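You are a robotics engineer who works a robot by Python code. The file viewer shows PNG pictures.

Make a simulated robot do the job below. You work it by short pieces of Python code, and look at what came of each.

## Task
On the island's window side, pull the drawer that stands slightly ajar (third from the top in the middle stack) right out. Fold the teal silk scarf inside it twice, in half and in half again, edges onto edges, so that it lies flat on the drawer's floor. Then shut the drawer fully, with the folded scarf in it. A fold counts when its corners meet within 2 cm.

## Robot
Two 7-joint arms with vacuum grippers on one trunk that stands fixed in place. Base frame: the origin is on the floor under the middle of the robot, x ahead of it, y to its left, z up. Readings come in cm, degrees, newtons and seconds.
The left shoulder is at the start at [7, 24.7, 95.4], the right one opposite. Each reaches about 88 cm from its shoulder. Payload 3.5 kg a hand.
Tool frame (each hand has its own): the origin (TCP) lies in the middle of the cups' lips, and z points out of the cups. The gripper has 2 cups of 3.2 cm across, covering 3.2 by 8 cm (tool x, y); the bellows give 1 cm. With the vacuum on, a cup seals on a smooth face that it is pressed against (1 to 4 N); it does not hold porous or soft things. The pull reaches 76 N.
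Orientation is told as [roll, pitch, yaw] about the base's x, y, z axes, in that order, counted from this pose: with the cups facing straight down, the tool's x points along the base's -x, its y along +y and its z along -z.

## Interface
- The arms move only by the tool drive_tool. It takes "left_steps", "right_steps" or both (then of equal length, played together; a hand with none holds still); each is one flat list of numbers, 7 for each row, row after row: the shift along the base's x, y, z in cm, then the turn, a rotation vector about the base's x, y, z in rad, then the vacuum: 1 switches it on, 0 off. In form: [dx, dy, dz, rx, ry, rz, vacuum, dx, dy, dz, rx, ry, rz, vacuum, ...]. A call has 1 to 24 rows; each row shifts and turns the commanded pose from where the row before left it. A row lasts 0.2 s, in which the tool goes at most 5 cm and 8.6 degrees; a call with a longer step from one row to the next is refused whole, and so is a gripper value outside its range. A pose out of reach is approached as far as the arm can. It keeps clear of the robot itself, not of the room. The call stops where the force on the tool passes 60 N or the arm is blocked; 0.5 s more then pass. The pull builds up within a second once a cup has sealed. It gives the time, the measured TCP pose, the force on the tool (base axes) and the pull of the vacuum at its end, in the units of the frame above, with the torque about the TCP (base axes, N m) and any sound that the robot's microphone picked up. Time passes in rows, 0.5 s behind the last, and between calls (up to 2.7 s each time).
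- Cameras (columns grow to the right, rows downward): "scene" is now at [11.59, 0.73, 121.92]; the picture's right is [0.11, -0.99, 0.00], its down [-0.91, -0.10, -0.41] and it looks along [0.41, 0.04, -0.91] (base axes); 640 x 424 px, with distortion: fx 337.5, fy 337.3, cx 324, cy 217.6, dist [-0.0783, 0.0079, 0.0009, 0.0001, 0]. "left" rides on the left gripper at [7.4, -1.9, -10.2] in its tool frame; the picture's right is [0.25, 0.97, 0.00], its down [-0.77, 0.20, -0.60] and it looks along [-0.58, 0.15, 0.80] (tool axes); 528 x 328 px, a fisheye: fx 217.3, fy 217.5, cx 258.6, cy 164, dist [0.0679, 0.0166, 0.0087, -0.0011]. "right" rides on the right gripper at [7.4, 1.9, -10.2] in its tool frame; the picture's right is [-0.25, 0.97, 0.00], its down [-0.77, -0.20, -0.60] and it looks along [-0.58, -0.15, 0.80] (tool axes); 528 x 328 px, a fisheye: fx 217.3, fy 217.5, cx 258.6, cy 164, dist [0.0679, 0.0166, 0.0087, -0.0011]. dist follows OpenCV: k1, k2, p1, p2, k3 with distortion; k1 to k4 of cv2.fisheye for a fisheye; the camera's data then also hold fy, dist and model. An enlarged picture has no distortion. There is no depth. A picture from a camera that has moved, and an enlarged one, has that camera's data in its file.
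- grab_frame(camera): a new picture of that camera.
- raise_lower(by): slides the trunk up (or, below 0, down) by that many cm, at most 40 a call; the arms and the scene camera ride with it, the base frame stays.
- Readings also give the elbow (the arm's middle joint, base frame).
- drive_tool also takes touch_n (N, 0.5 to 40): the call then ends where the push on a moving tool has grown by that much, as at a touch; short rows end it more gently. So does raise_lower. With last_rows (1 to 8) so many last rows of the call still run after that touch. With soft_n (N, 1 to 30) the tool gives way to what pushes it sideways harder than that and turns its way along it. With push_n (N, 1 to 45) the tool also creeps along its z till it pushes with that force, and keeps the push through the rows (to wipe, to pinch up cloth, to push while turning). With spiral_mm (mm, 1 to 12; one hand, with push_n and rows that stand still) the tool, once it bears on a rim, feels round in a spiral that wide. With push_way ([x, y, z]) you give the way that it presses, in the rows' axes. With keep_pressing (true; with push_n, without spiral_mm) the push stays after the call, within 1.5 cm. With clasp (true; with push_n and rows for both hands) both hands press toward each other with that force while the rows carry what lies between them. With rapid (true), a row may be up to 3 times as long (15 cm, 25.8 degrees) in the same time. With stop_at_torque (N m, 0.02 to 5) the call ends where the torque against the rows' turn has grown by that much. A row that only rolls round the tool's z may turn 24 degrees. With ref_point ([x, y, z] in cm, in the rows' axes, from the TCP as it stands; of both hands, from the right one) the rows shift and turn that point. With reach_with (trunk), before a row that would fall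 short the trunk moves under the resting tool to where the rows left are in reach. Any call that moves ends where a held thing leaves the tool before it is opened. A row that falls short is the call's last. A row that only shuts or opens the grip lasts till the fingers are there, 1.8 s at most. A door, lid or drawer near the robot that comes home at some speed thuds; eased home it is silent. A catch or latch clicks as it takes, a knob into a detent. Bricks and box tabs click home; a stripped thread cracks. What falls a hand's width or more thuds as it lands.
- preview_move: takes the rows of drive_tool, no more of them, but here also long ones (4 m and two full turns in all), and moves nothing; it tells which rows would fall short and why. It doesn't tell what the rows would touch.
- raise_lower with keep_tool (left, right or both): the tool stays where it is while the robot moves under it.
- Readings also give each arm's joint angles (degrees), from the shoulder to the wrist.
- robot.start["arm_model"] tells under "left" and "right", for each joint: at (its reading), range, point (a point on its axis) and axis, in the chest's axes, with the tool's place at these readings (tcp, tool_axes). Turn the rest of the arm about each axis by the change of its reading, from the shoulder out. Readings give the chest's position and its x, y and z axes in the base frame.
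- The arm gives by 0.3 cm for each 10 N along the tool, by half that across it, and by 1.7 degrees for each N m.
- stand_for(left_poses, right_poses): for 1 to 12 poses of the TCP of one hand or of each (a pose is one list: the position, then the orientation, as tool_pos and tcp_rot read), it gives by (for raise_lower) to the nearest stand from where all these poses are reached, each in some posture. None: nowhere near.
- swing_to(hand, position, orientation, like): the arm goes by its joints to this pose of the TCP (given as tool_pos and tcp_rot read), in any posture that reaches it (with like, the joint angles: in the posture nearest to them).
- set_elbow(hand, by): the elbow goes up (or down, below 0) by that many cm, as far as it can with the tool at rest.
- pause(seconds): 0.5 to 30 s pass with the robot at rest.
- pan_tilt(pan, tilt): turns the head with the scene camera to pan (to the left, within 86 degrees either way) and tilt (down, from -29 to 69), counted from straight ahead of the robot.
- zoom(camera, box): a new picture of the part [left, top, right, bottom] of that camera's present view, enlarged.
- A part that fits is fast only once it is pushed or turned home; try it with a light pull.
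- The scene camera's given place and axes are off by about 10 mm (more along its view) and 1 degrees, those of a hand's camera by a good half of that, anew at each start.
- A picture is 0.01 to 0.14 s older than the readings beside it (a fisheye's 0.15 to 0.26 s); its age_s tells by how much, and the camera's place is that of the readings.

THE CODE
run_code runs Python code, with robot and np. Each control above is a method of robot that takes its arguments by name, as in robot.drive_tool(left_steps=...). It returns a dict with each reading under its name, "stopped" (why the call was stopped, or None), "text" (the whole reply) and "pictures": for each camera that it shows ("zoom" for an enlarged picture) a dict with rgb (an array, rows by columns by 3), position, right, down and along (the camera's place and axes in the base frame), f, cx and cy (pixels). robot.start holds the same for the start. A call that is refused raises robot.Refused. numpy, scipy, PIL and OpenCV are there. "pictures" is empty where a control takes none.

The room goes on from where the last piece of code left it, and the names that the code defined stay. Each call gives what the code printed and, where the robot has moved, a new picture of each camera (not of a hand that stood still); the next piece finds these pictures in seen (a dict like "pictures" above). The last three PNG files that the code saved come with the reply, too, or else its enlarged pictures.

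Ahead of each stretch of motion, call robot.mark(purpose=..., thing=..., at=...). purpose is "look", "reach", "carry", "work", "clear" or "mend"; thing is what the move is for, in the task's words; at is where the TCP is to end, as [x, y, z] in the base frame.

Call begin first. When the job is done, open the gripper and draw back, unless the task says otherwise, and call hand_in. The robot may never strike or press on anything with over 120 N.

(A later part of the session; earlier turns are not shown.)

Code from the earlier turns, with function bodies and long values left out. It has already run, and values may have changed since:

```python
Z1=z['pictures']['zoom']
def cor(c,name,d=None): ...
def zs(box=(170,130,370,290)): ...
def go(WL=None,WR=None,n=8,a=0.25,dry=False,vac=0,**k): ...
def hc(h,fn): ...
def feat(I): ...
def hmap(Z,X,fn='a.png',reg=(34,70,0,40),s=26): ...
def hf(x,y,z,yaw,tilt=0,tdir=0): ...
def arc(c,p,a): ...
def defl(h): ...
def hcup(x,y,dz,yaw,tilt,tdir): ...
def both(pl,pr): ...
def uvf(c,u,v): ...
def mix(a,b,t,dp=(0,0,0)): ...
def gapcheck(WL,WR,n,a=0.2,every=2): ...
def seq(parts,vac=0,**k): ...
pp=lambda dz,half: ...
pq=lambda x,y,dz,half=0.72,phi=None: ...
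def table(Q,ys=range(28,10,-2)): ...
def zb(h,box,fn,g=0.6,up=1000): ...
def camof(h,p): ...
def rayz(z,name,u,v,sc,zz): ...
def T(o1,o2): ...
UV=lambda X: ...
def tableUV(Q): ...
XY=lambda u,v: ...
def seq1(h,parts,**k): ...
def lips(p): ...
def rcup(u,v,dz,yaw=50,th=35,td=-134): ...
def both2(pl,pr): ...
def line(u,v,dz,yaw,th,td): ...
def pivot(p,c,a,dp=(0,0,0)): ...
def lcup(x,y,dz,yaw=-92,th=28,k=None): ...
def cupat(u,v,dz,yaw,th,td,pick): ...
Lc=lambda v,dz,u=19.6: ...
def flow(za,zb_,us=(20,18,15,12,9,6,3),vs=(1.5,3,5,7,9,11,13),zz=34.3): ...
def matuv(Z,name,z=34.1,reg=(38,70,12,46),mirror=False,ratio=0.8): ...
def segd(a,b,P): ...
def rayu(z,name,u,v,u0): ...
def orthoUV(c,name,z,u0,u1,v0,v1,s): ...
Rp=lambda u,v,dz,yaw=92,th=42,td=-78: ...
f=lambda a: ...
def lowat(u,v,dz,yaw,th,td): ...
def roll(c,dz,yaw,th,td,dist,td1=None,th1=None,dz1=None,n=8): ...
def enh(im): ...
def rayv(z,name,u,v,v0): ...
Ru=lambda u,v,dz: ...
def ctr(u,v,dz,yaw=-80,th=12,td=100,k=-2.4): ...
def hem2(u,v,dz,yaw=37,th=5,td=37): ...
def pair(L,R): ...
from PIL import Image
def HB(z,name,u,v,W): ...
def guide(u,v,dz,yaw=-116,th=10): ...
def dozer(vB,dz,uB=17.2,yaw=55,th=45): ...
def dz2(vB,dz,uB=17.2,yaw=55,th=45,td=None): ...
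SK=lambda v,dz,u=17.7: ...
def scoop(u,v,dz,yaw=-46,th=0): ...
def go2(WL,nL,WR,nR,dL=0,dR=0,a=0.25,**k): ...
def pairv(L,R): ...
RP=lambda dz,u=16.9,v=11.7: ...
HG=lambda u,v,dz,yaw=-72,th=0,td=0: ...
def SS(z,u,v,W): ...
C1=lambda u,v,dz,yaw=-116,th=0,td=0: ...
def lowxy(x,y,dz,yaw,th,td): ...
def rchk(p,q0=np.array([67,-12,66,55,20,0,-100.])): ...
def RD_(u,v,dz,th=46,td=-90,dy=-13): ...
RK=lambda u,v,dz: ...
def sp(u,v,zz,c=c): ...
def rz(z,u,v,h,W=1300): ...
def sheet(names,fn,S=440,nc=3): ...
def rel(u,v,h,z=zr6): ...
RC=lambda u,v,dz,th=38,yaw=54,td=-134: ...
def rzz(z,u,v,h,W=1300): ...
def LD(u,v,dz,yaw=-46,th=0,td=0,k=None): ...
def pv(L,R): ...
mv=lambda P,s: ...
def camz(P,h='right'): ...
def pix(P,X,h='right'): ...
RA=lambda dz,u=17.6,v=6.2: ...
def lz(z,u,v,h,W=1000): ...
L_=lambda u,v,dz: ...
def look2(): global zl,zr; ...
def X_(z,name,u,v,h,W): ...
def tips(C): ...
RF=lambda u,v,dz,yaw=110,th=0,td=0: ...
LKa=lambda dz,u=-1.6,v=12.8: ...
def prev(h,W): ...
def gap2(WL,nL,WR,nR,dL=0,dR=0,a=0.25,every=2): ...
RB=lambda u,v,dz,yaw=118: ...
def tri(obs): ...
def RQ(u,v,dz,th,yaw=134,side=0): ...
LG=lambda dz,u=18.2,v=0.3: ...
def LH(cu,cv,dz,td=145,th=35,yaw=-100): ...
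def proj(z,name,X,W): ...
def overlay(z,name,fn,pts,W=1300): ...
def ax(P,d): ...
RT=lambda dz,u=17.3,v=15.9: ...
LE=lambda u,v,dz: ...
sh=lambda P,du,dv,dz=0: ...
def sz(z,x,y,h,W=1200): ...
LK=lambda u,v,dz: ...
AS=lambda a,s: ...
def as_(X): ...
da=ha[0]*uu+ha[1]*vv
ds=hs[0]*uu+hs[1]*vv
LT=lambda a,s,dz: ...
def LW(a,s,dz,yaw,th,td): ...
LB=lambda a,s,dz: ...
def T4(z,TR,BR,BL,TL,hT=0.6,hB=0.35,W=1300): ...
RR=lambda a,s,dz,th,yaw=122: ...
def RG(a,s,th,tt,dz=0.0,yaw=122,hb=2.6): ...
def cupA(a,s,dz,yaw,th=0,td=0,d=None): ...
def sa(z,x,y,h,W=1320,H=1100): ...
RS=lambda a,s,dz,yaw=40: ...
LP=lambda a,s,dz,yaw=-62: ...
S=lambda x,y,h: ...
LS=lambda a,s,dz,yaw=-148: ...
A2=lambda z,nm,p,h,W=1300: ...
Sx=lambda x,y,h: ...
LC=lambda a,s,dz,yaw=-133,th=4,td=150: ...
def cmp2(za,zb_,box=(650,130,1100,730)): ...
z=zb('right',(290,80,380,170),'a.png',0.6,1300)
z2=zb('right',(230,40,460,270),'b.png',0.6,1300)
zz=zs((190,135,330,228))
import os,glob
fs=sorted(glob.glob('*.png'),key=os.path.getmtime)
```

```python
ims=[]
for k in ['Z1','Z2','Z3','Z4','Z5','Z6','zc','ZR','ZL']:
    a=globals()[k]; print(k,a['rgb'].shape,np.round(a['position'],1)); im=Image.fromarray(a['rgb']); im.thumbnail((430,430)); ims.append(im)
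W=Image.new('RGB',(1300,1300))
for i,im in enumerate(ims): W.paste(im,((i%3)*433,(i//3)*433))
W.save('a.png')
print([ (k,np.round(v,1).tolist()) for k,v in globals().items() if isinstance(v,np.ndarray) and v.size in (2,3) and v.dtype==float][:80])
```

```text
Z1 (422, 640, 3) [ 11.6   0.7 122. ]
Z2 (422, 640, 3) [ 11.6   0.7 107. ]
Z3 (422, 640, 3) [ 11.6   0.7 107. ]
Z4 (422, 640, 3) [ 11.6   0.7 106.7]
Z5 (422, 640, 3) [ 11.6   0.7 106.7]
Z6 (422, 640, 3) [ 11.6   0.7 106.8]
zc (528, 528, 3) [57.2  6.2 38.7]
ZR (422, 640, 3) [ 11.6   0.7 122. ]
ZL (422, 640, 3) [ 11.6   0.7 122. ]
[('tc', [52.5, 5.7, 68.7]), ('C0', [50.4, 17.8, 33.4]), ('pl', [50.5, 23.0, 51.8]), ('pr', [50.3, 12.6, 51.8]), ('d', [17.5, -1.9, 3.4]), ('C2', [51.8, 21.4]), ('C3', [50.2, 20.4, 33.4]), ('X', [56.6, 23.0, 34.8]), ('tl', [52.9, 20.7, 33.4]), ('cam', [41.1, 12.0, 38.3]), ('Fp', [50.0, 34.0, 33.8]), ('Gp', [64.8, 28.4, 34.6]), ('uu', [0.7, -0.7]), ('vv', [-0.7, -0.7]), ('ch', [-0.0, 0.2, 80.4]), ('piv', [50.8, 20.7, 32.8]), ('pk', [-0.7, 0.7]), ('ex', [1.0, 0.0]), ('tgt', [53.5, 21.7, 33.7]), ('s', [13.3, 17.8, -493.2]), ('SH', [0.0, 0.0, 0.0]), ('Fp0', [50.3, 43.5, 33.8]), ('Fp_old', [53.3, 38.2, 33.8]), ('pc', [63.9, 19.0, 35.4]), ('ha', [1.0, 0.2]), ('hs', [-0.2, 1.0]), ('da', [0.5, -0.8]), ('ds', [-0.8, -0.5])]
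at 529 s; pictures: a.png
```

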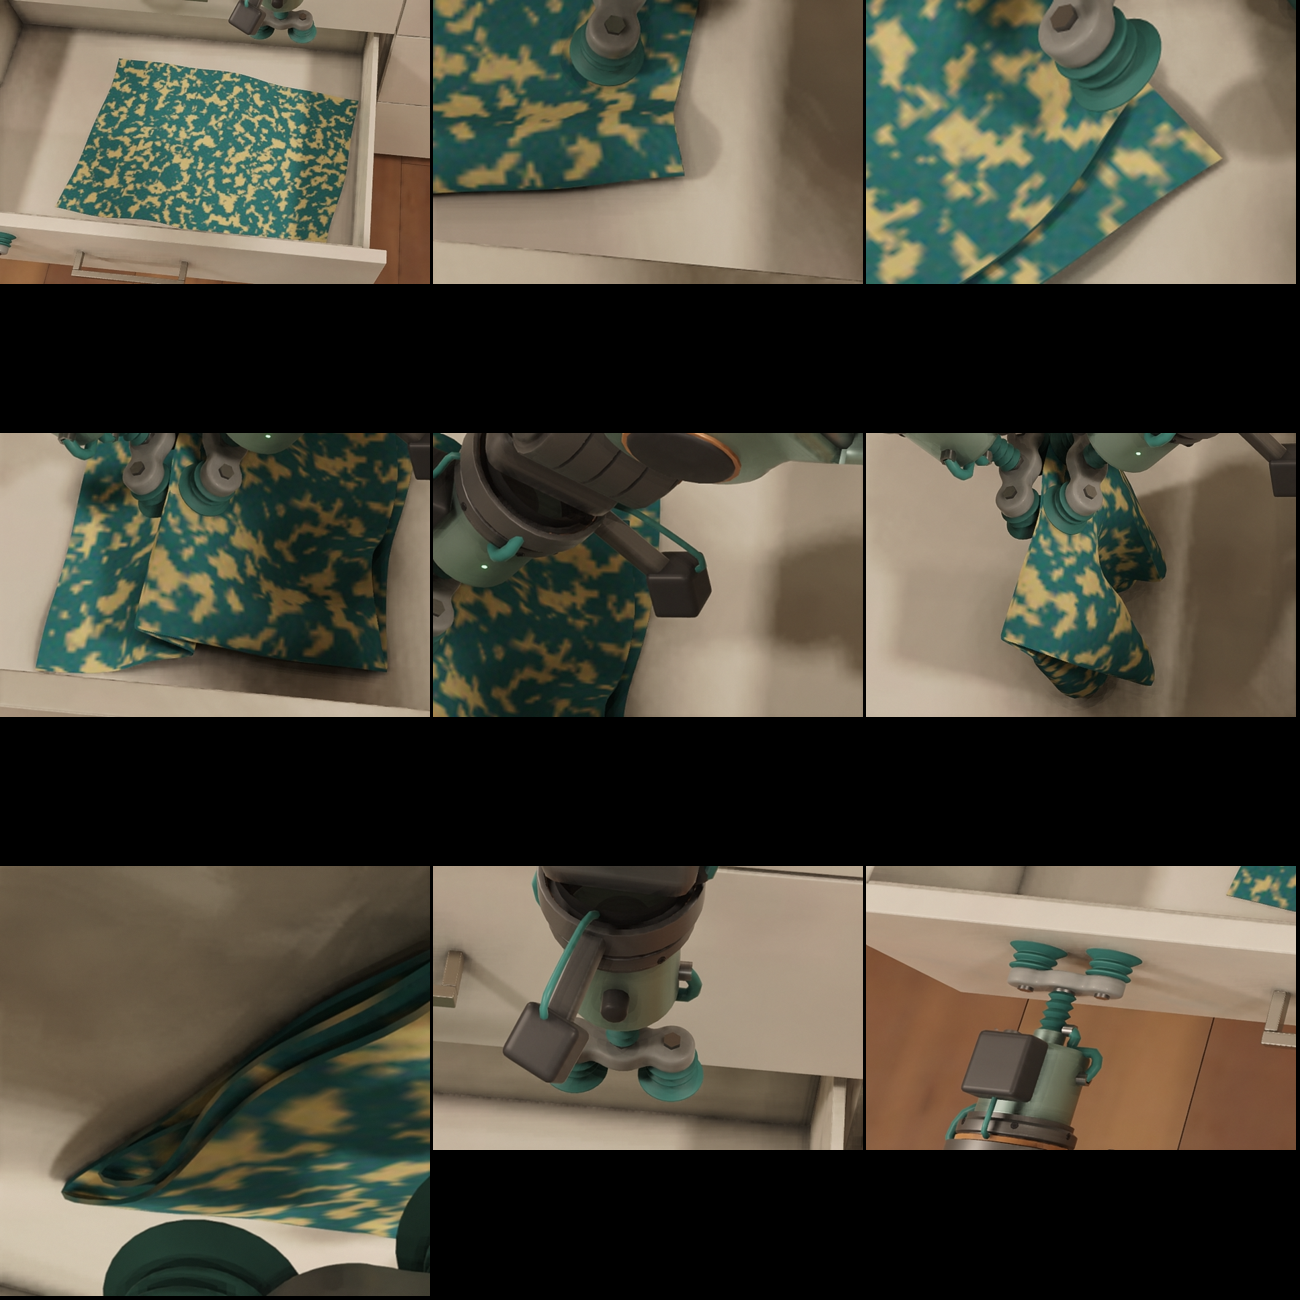

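```python
import cv2
def ortho(z,name,o,e1,e2,n1,n2,res,h):
    c=cor(z,name); I,J=np.meshgrid(np.arange(n1)*res,np.arange(n2)*res)
    P=np.zeros(I.shape+(3,)); P[...,:2]=np.array(o)+I[...,None]*np.array(e1)+J[...,None]*np.array(e2); P[...,2]=33.3+h
    D=P-np.array(c['position']); w=D@np.array(c['along']); u=c['f']*(D@np.array(c['right']))/w+c['cx']; v=c['f']*(D@np.array(c['down']))/w+c['cy']
    return cv2.remap(z['rgb'],u.astype(np.float32),v.astype(np.float32),cv2.INTER_CUBIC)
O=ortho(Z1,'scene',(78,52),(0,-1),(-1,0),1240,880,0.05,0.1); Image.fromarray(O).save('a.png')
o=XY(*AS(-4,-3)); O2=ortho(zz,'scene',o,da,ds,560,440,0.05,0.6); Image.fromarray(O2).save('b.png')
```

```text
at 529 s; pictures: a.png, b.png
```

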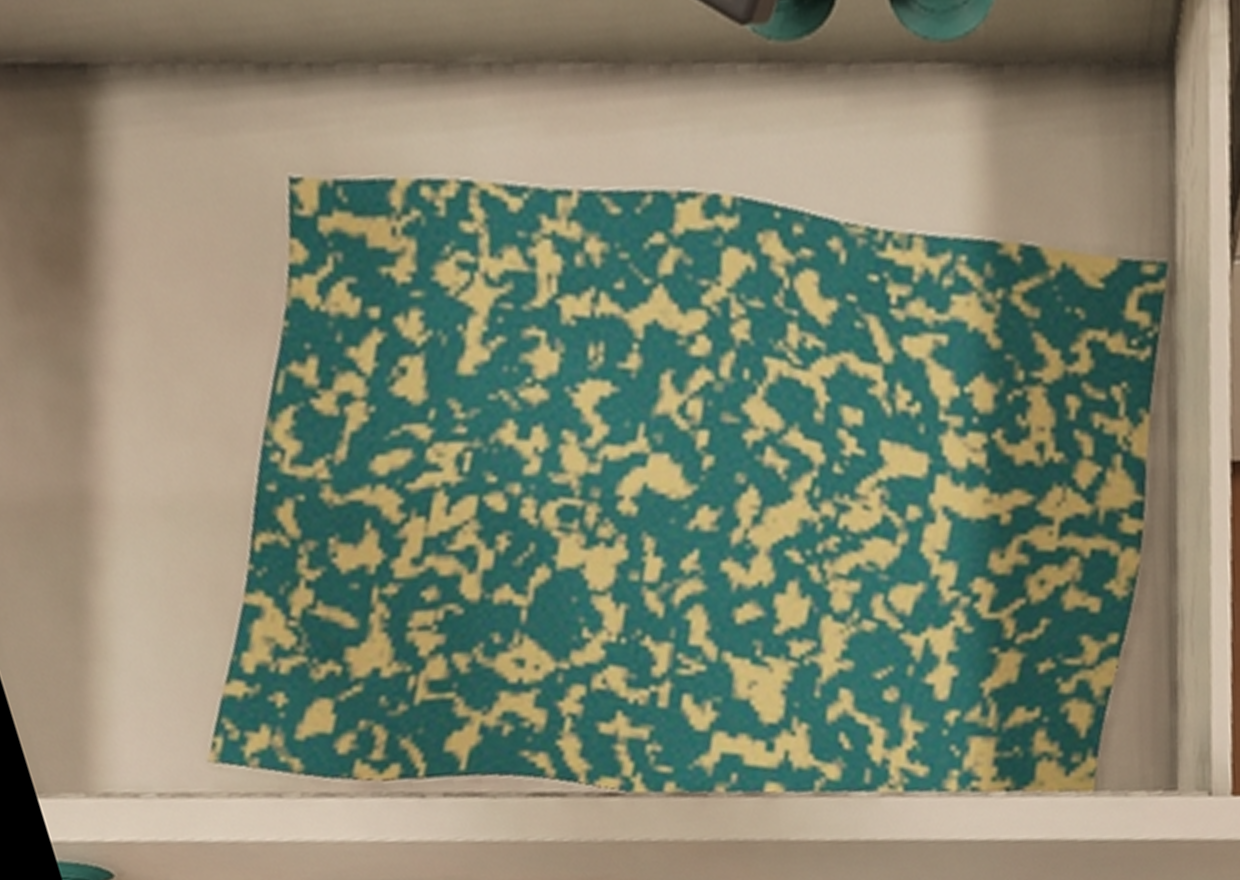

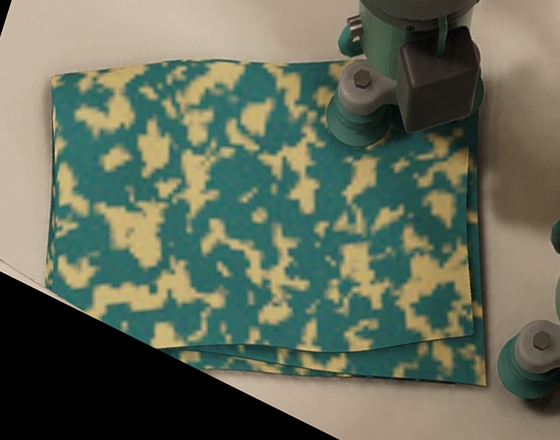

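```python
def yel(I): I=I.astype(np.float32); v=I[...,0]/(I[...,1]+8); return cv2.GaussianBlur(np.clip((v-0.4)/0.6,0,1),(0,0),1.2)
an=np.radians(7.0); e1=np.array([-np.sin(an),-np.cos(an)]); e2=np.array([-np.cos(an),np.sin(an)])
c0=np.array([78-177*.05,52-290*.05]); OR=ortho(Z1,'scene',c0-2*e1-2*e2,e1,e2,980,700,0.05,0.1); Image.fromarray(OR).save('a.png')
YR=yel(OR)
def match(Oc,a,s,R=26,guess=(24.0,15.0),sr=45,a0=-4,s0=-3):
    Y=yel(Oc); i,j=int(round((a-a0)/.05)),int(round((s-s0)/.05)); best=(-1,)
    for th in range(-12,13,3):
        M=cv2.getRotationMatrix2D((i,j),th,1); T=cv2.warpAffine(Y,M,Y.shape[::-1])[j-R:j+R+1,i-R:i+R+1]
        gi,gj=int((a+guess[0]+2)/.05),int((s+guess[1]+2)/.05); x0,y0=max(gi-R-sr,0),max(gj-R-sr,0); S=YR[y0:gj+R+sr+1,x0:gi+R+sr+1]
        if min(S.shape)<=2*R+1: continue
        m=cv2.matchTemplate(S,T,cv2.TM_CCOEFF_NORMED); k=np.unravel_index(m.argmax(),m.shape)
        if m[k]>best[0]: best=(float(m[k]),(x0+k[1]+R)*.05-2,(y0+k[0]+R)*.05-2,th)
    return best
for s in (1.8,4,6,8,10,12):
    print(s,[ '%5.2f %5.2f (%.2f)'%(b[1]-a,b[2]-s,b[0]) for a in (1,5,9,13,16,18.2) for b in [match(O2,a,s)]])
```

```text
1.8 ['23.95 14.05 (0.94)', '24.10 14.15 (0.92)', '24.35 14.30 (0.97)', '21.75 14.85 (0.50)', '24.60 14.00 (0.66)', '22.15 14.60 (0.47)']
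4 ['23.70 13.90 (0.98)', '23.95 13.95 (0.97)', '24.20 14.20 (0.98)', '24.50 14.20 (0.67)', '23.30 12.95 (0.62)', '24.60 14.35 (0.59)']
6 ['23.70 13.80 (0.96)', '23.90 13.90 (0.97)', '24.10 14.20 (0.99)', '24.30 14.25 (0.98)', '24.40 14.45 (0.97)', '24.40 14.55 (0.84)']
8 ['23.60 13.75 (0.98)', '23.85 13.95 (0.97)', '24.00 14.25 (0.99)', '24.15 14.35 (0.98)', '24.25 14.50 (0.99)', '24.25 14.60 (0.88)']
10 ['23.65 13.65 (0.97)', '23.75 13.95 (0.99)', '23.90 14.25 (0.99)', '23.95 14.40 (0.99)', '24.10 14.50 (0.99)', '24.15 14.60 (0.88)']
12 ['23.60 13.75 (0.88)', '23.65 14.00 (0.97)', '23.70 14.25 (0.77)', '23.55 13.05 (0.36)', '24.30 14.55 (0.34)', '22.05 12.80 (0.55)']
at 529 s; pictures: a.png
```

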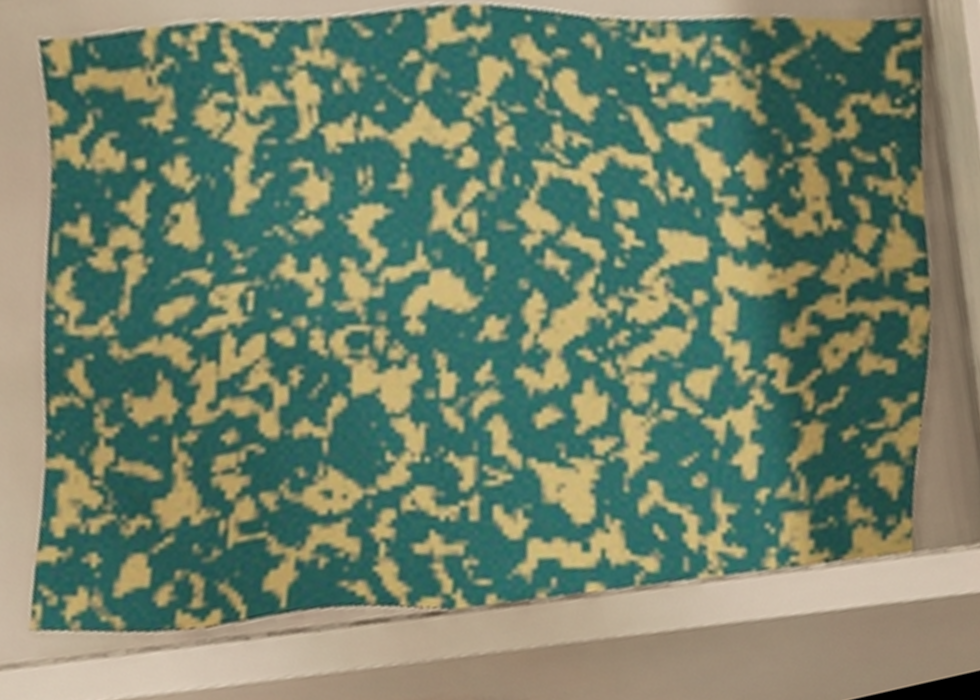

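```python
robot.mark(purpose='work',thing='teal silk scarf',at=[float(v) for v in RS(21.8,16.0,-0.4,35)[0]])
r=go(None,[RS(21.9,16.7,0.8,35),RS(21.8,16.9,0.1,35),RS(21.8,16.9,-0.4,35)],n=7)
zp0=zb('right',(260,60,420,220),'a.png',0.6,1000)
r=go(None,[RS(21.8,16.0,-0.4,35)],n=5)
zp1=zb('right',(260,60,420,220),'b.png',0.6,1000)
zz1=zs((190,135,330,228)); Image.fromarray(zz1['rgb']).resize((1280,844),Image.LANCZOS).save('c.png')
```

```text
t 530.7 stopped None chest [-0.06, -0.02, 80.52] []
  right [48.65, 4.53, 32.95] [-0.1, -0.4, 34.9] F [0.8, -0.6, 1.0] T [0.03, -0.01, 0.0] pull 0.0 q [73.6, -6.3, 71.0, 64.6, 67.5, 7.8, -52.9] el [40.42, -17.92, 69.97]
t 532.2 stopped None chest [-0.06, -0.02, 80.52] []
  right [49.45, 4.94, 32.95] [0.0, -0.4, 34.8] F [0.1, -0.1, 1.8] T [0.0, 0.04, -0.01] pull 0.0 q [73.8, -7.6, 70.6, 61.7, 67.1, 6.5, -54.2] el [40.05, -16.7, 69.65]
at 532 s; pictures: scene, right, a.png, b.png, c.png
```

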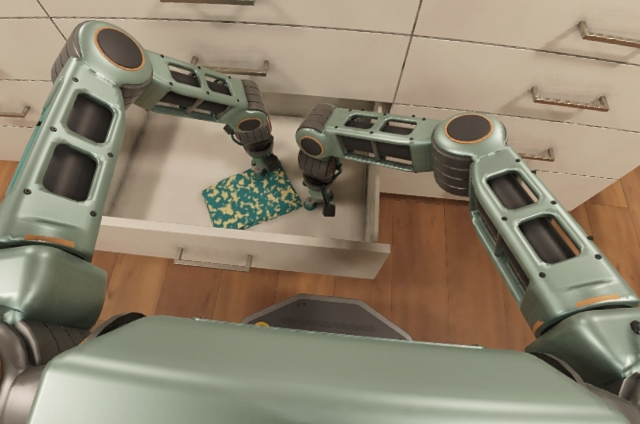

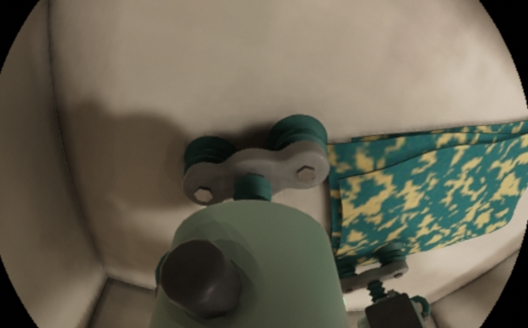

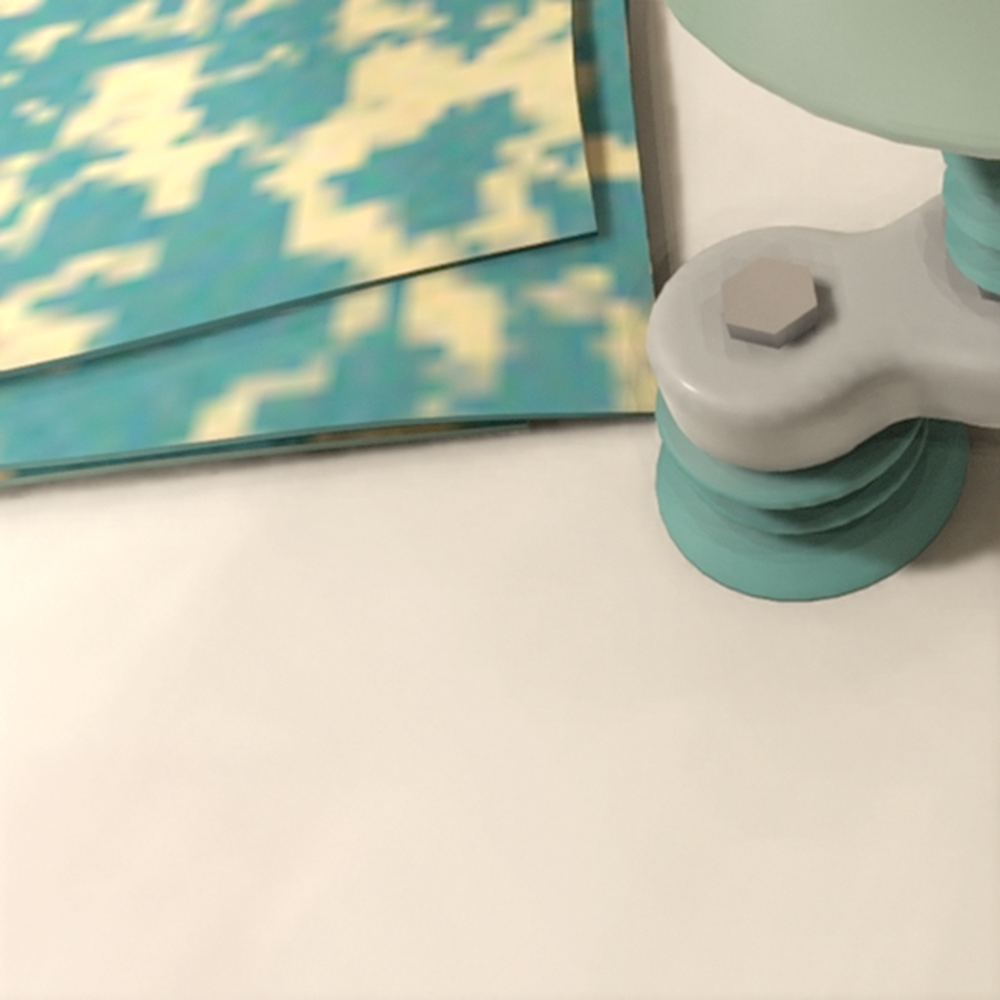

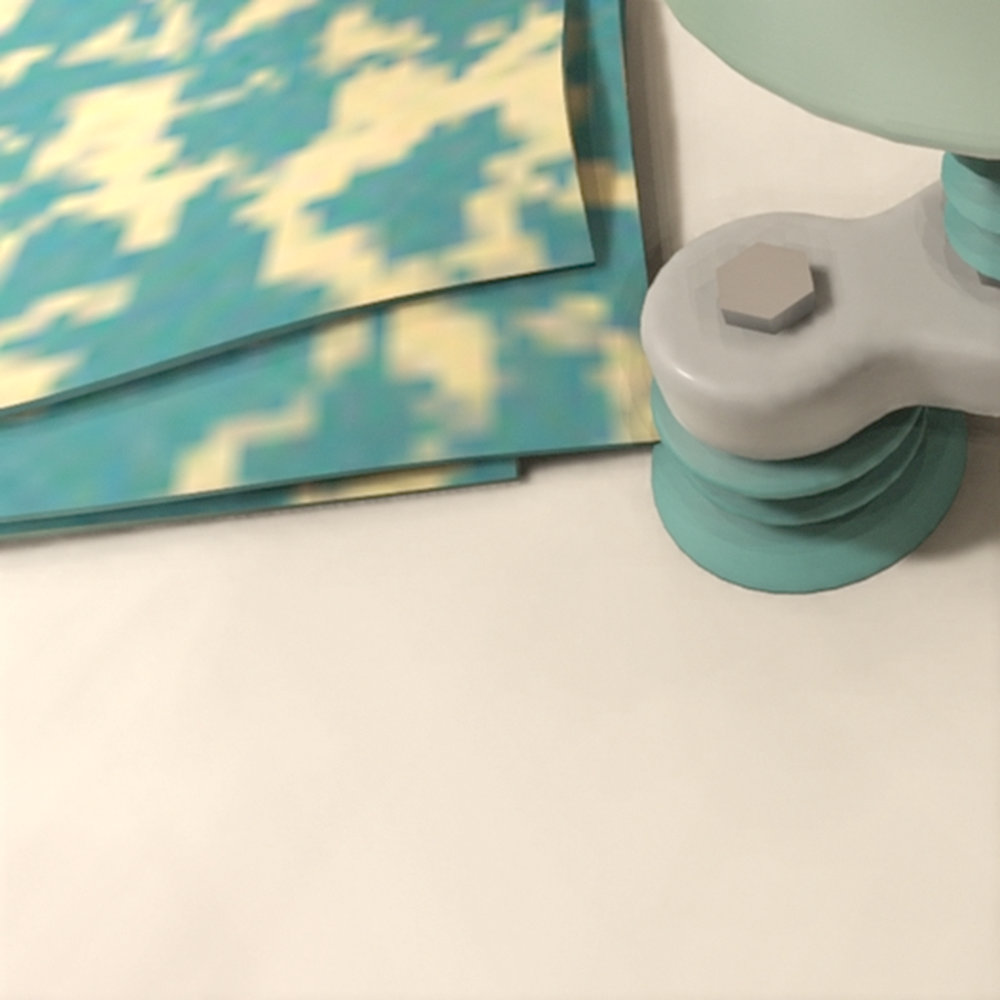

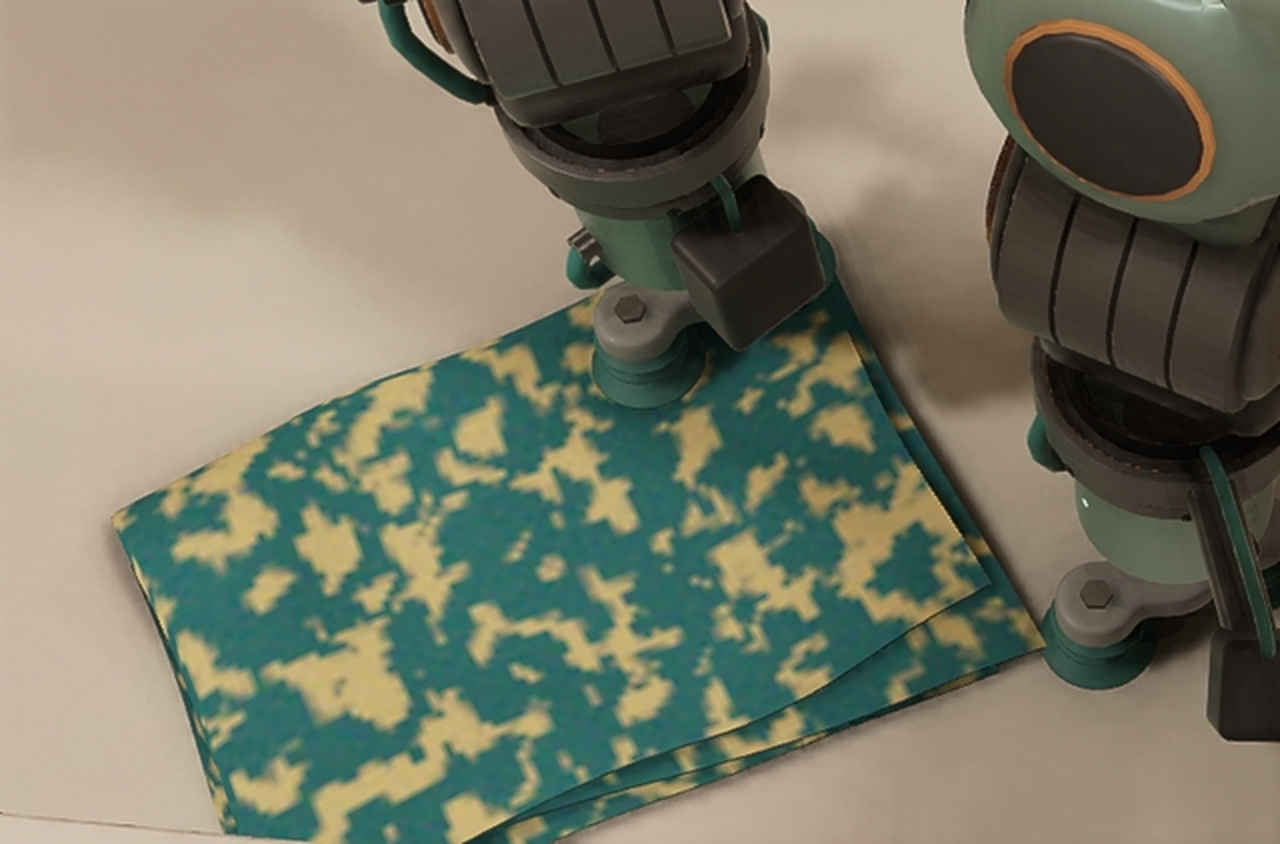

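```python
for z_,pts in ((zp0,((597,231),(655,413),(530,427))),(zp1,((594,262),(657,442),(518,478)))):
    print(A2(z_,'right',pts[0],0.6,1000),A2(z_,'right',pts[1],0.15,1000),A2(z_,'right',pts[2],0.12,1000))
for p in [(652,485),(690,560),(790,593),(900,555),(966,460)]: print('rim',A2(zp1,'right',p,0.1,1000))
z=zb('right',(300,110,360,170),'a.png',0.6,1000)
zc_=zs((285,185,325,222)); Image.fromarray(zc_['rgb']).resize((1280,844),Image.LANCZOS).save('c.png')
```

```text
[19.77, 14.13] [20.28, 16.46] [19.0, 16.35]
[19.73, 13.6] [20.29, 15.85] [18.89, 15.98]
rim [20.22, 16.33]
rim [20.58, 17.25]
rim [21.5, 17.79]
rim [22.57, 17.62]
rim [23.39, 16.7]
at 532 s; pictures: a.png, c.png
```

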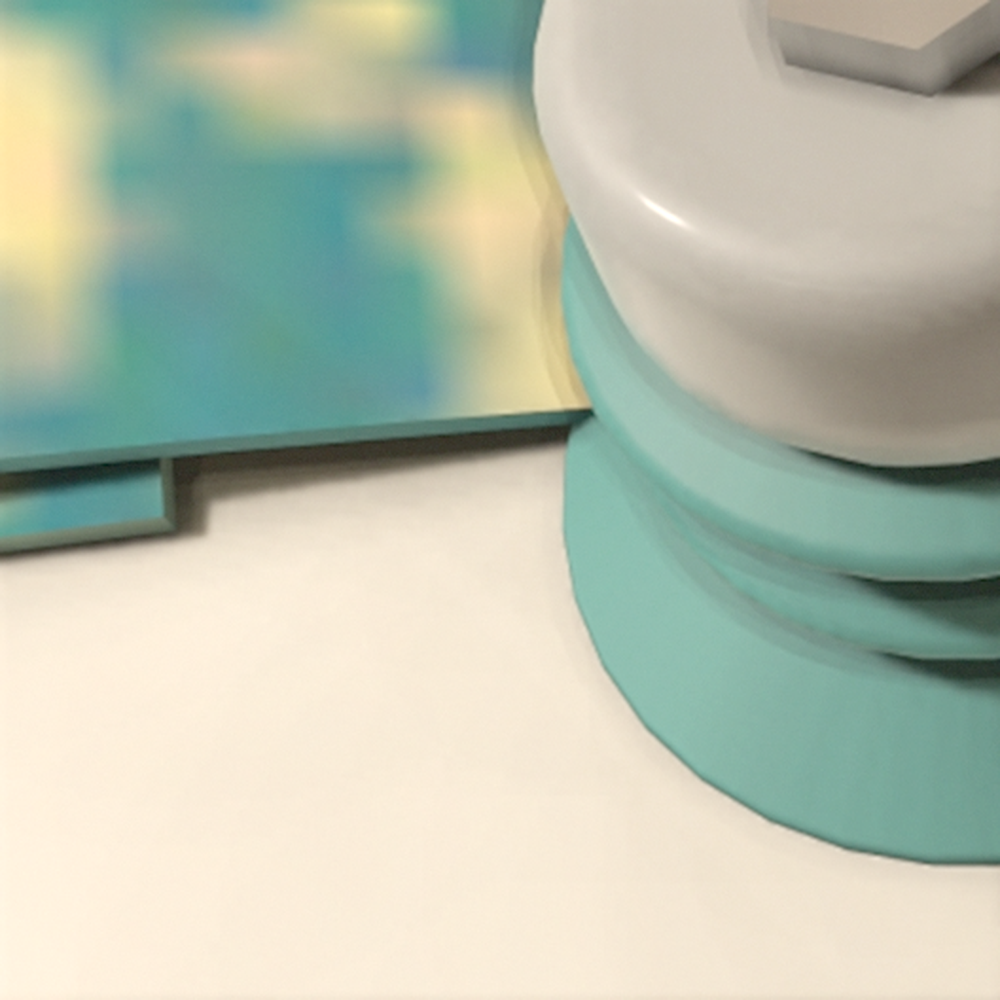

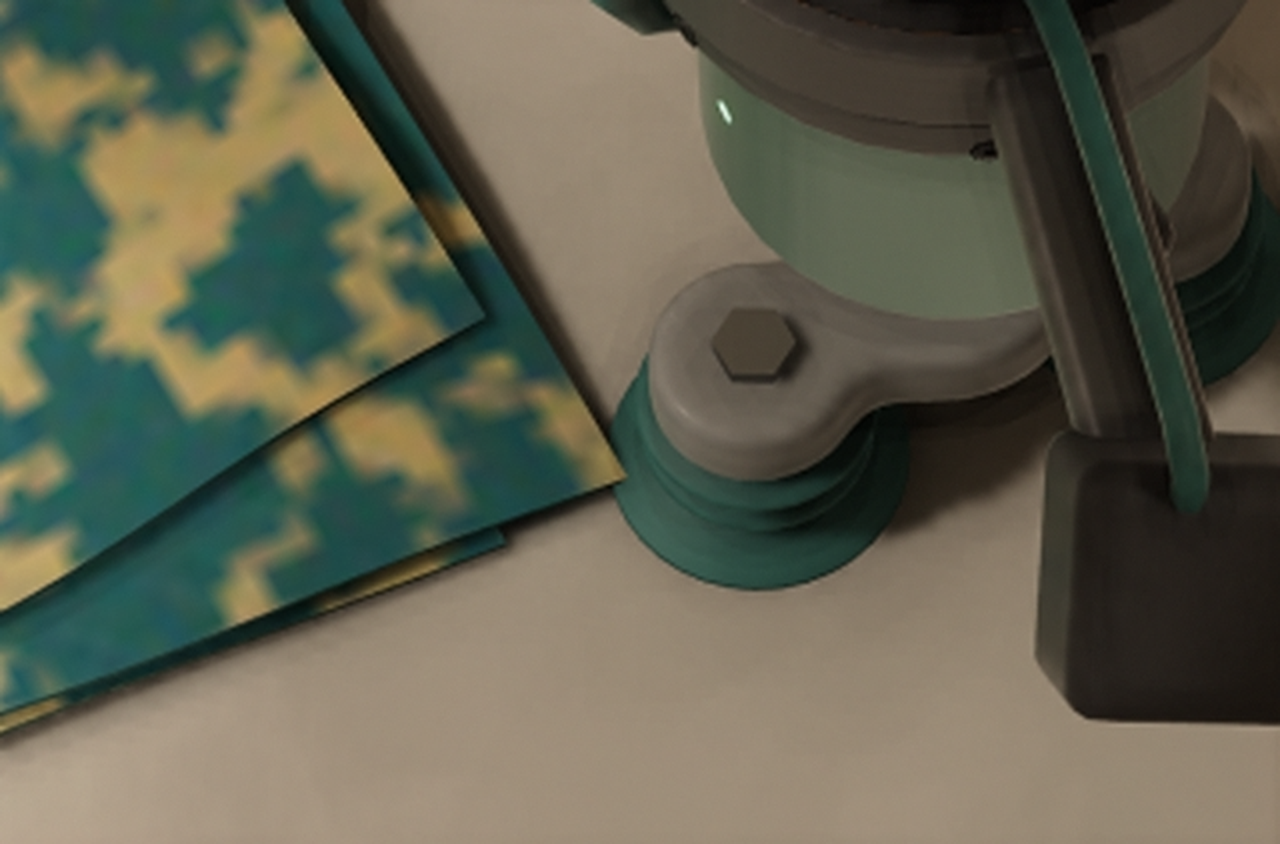

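```python
robot.mark(purpose='work',thing='teal silk scarf',at=[float(v) for v in RS(20.7,16.5,-0.2,35)[0]])
r=go(None,[RS(22.0,16.9,0.05,35),RS(21.6,17.8,0.05,35),RS(20.75,17.9,-0.1,35),RS(20.7,17.3,-0.2,35),RS(20.7,16.5,-0.2,35)],n=12)
zp2=zb('right',(260,60,420,220),'b.png',0.6,1000)
zz2=zs((230,135,330,228)); Image.fromarray(zz2['rgb']).resize((1280,844),Image.LANCZOS).save('c.png')
```

```text
t 534.9 stopped None chest [-0.06, -0.02, 80.56] []
  right [48.27, 5.58, 33.07] [0.0, -0.4, 34.8] F [-0.2, 0.0, 0.8] T [0.01, -0.01, -0.06] pull 0.1 q [73.2, -7.9, 71.7, 62.9, 68.1, 8.0, -52.9] el [40.35, -16.59, 69.56]
at 535 s; pictures: scene, right, b.png, c.png
```

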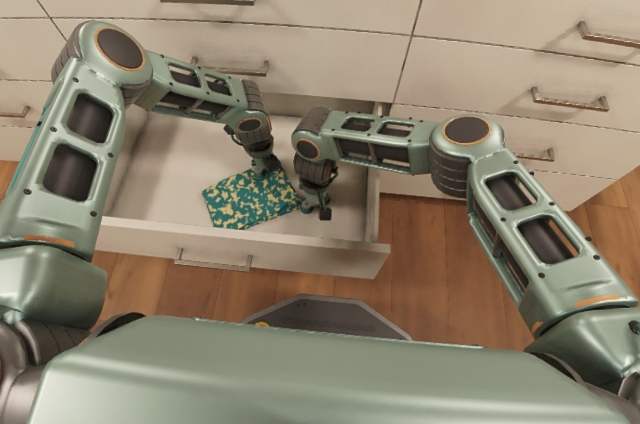

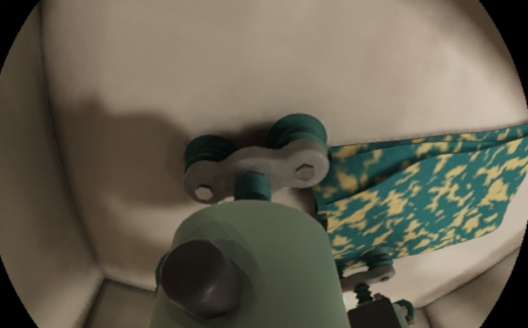

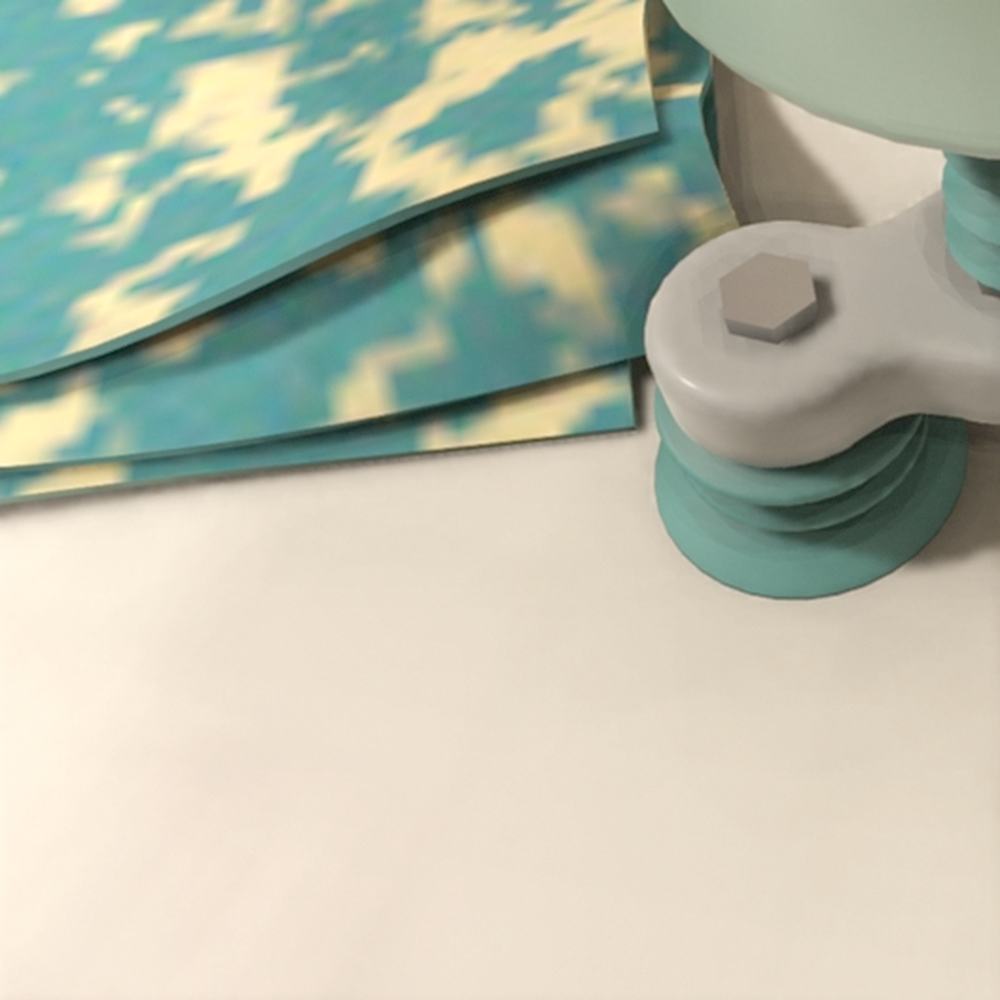

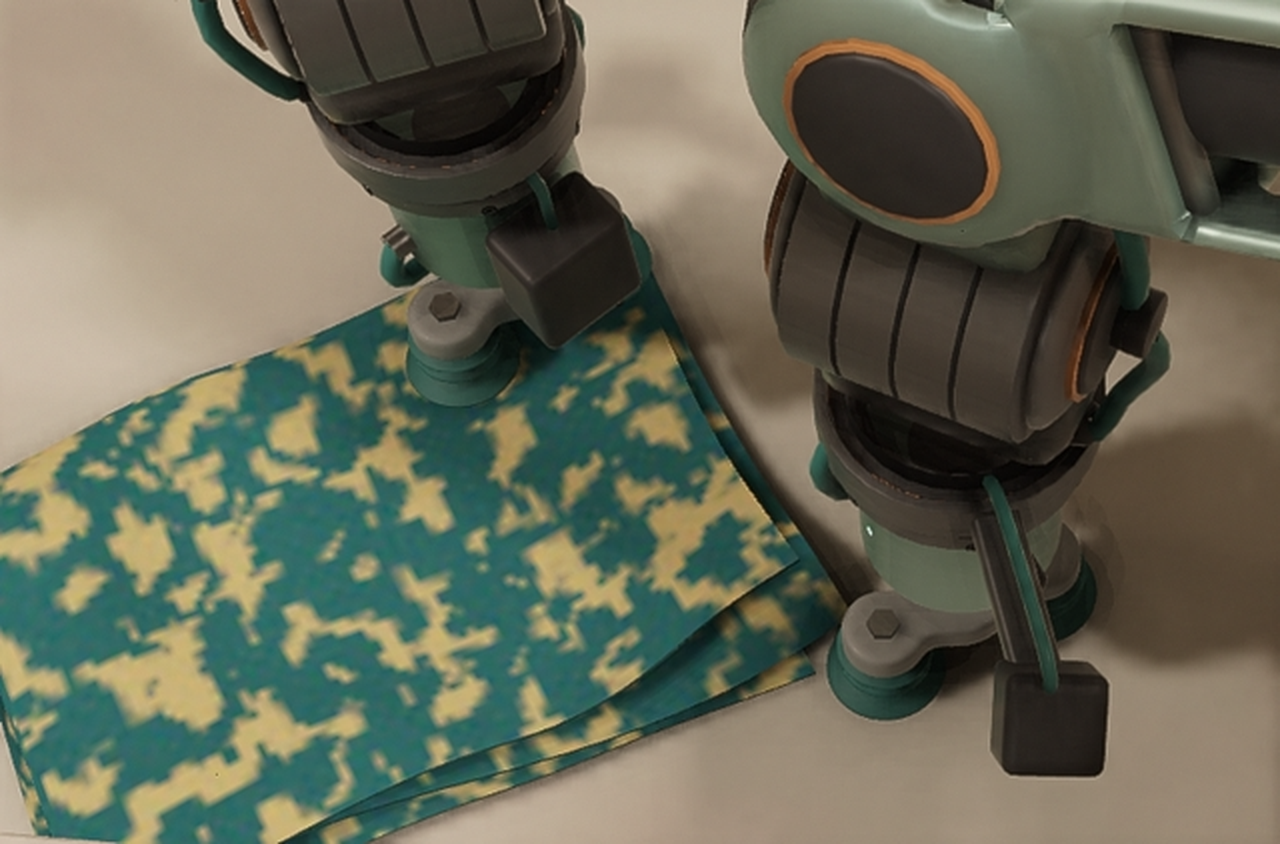

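```python
print([k for k in zp2 if k!='rgb'])
def sheet(names,fn,cols=4,S=325):
    rows=(len(names)+cols-1)//cols; W=Image.new('RGB',(cols*S,rows*S))
    from PIL import ImageDraw
    for i,k in enumerate(names):
        z_=globals()[k]; a=z_['rgb']; hand=z_['position'][2]<80
        if hand: a=a[::-1,::-1]
        a=a.astype(float)/255; im=Image.fromarray((255*np.clip(a/np.percentile(a,99),0,1)**0.7).astype(np.uint8)); im.thumbnail((S-2,S-2)); W.paste(im,((i%cols)*S,(i//cols)*S)); ImageDraw.Draw(W).text(((i%cols)*S+3,(i//cols)*S+3),k,fill=(255,0,0))
    W.save(fn)
sheet(['z46','z47','z48','z49','zw','z50','zg','z51','z52','z53','zg2','z54','z55','z56','zm','z57'],'a.png')
sheet(['z58','z59','z60','z61','zg3','z62','z0','zk1','zk2','zk5','zt','zq0','zq1','zq3','zq5','zq7'],'b.png')
```

```text
['position', 'right', 'down', 'along', 'f', 'cx', 'cy', 'age_s']
at 535 s; pictures: a.png, b.png
```

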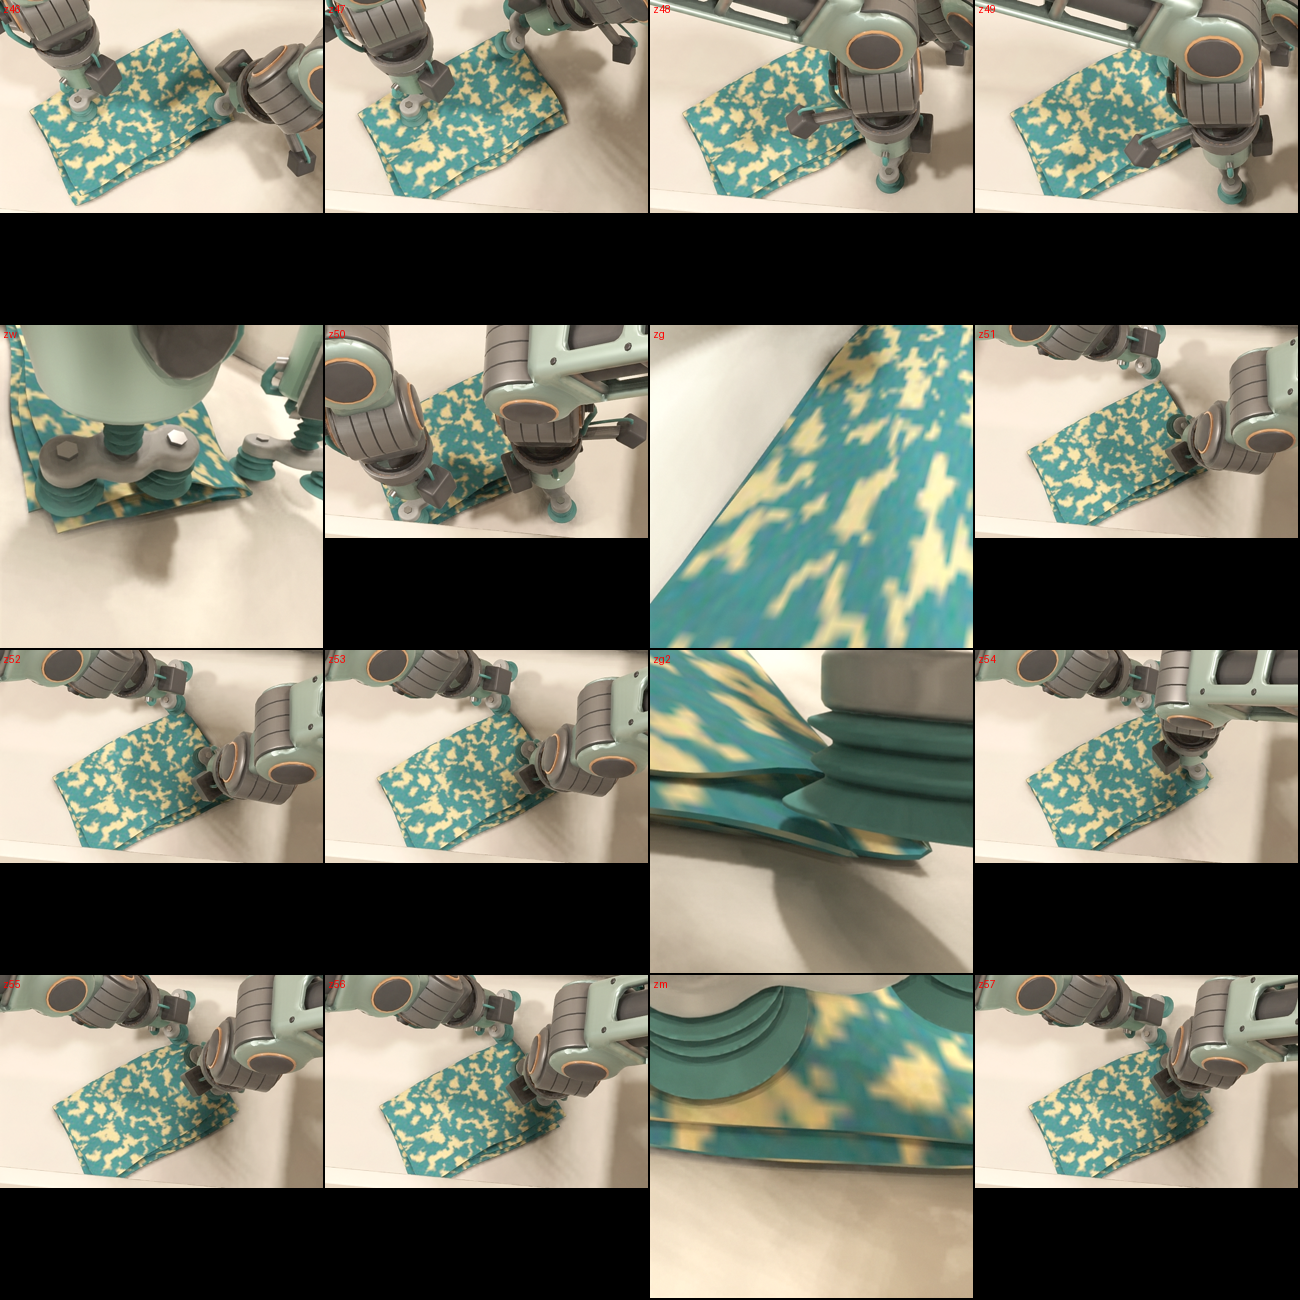

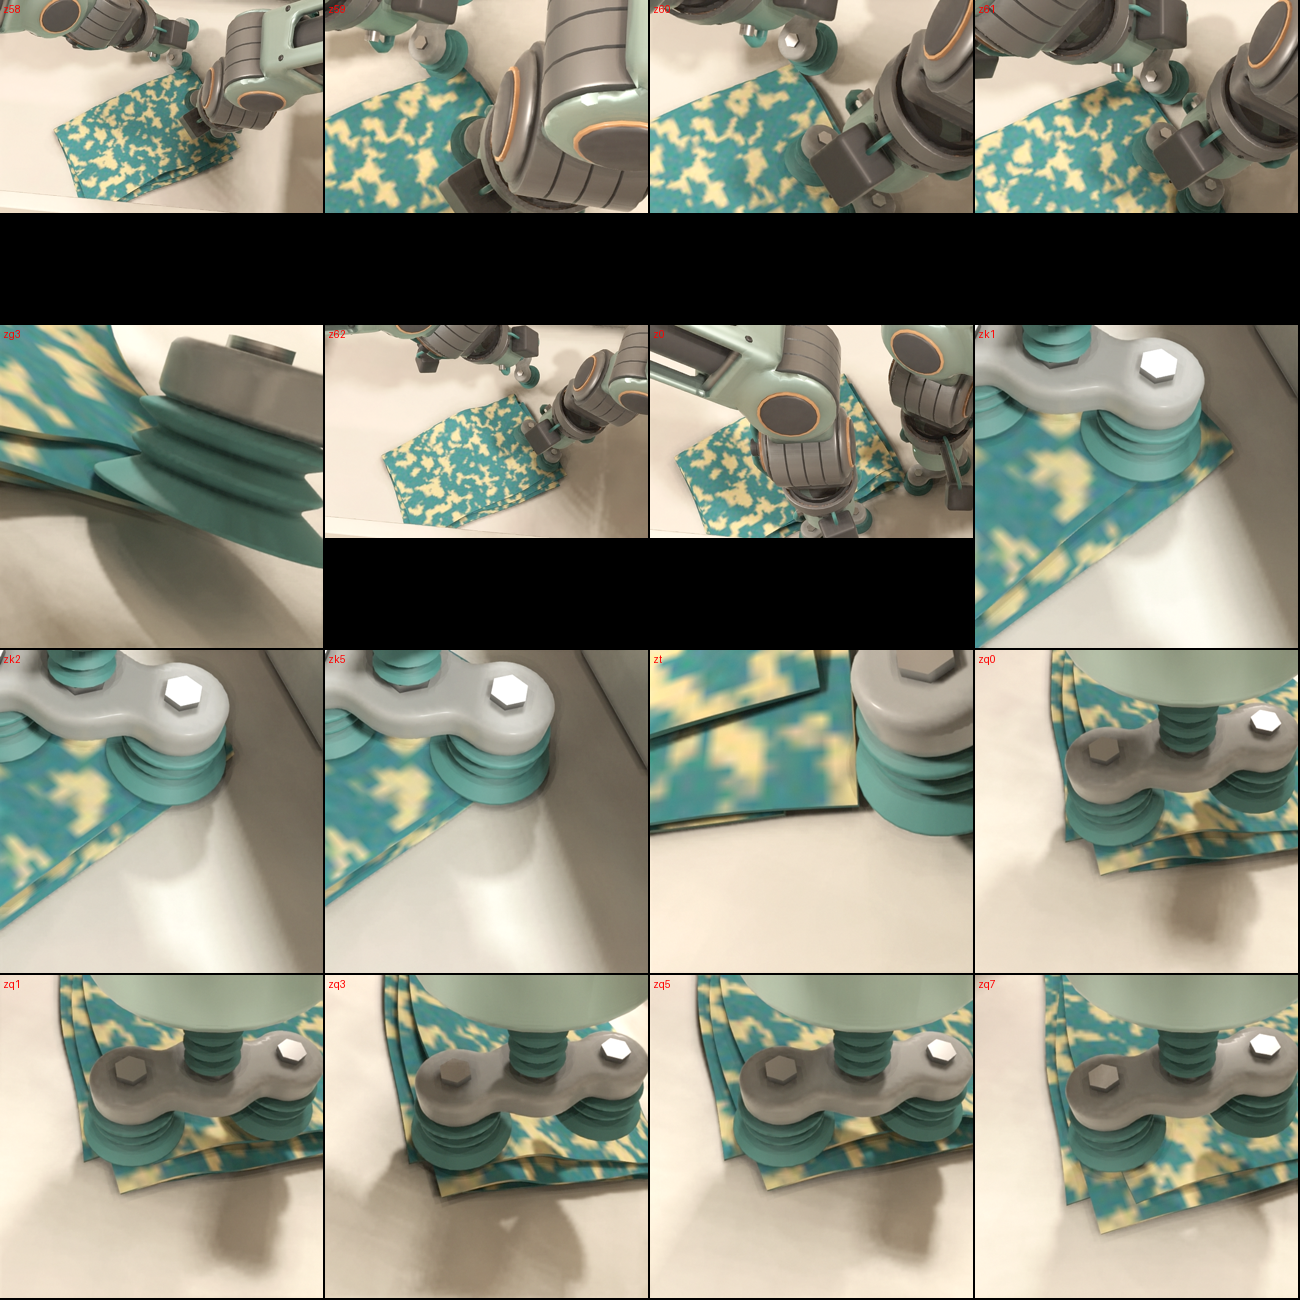

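```python
from PIL import ImageDraw
def strip(k,h=0.35,a0=16,a1=23,s0=-2,s1=18,res=1/64):
    z_=globals()[k] if isinstance(k,str) else k
    nm='scene' if z_['position'][2]>80 else 'right'
    I=ortho(z_,nm,XY(*AS(a0,s1)),-ds,da,int((s1-s0)/res),int((a1-a0)/res),res,h).astype(float)/255
    im=Image.fromarray((255*np.clip(I/np.percentile(I,99),0,1)**0.7).astype(np.uint8)); d=ImageDraw.Draw(im)
    for s in range(s0,s1): x=(s1-s)/res; d.line([x,im.size[1]-10,x,im.size[1]],fill=(255,0,0)); d.text((x+2,im.size[1]-22),str(s),fill=(255,0,0))
    if isinstance(k,str): d.text((3,3),k,fill=(255,0,0))
    return im
def stack(ks,fn,**kw):
    ims=[strip(k,**kw) for k in ks]; W=Image.new('RGB',(ims[0].size[0],sum(i.size[1] for i in ims))); y=0
    for i in ims: W.paste(i,(0,y)); y+=i.size[1]
    W.save(fn)
stack(['zw','zq0','zq7'],'a.png',a0=17,a1=22.5)
stack(['zr_','zt2','z2'],'b.png',a0=17,a1=22.5)
```

```text
at 535 s; pictures: a.png, b.png
```

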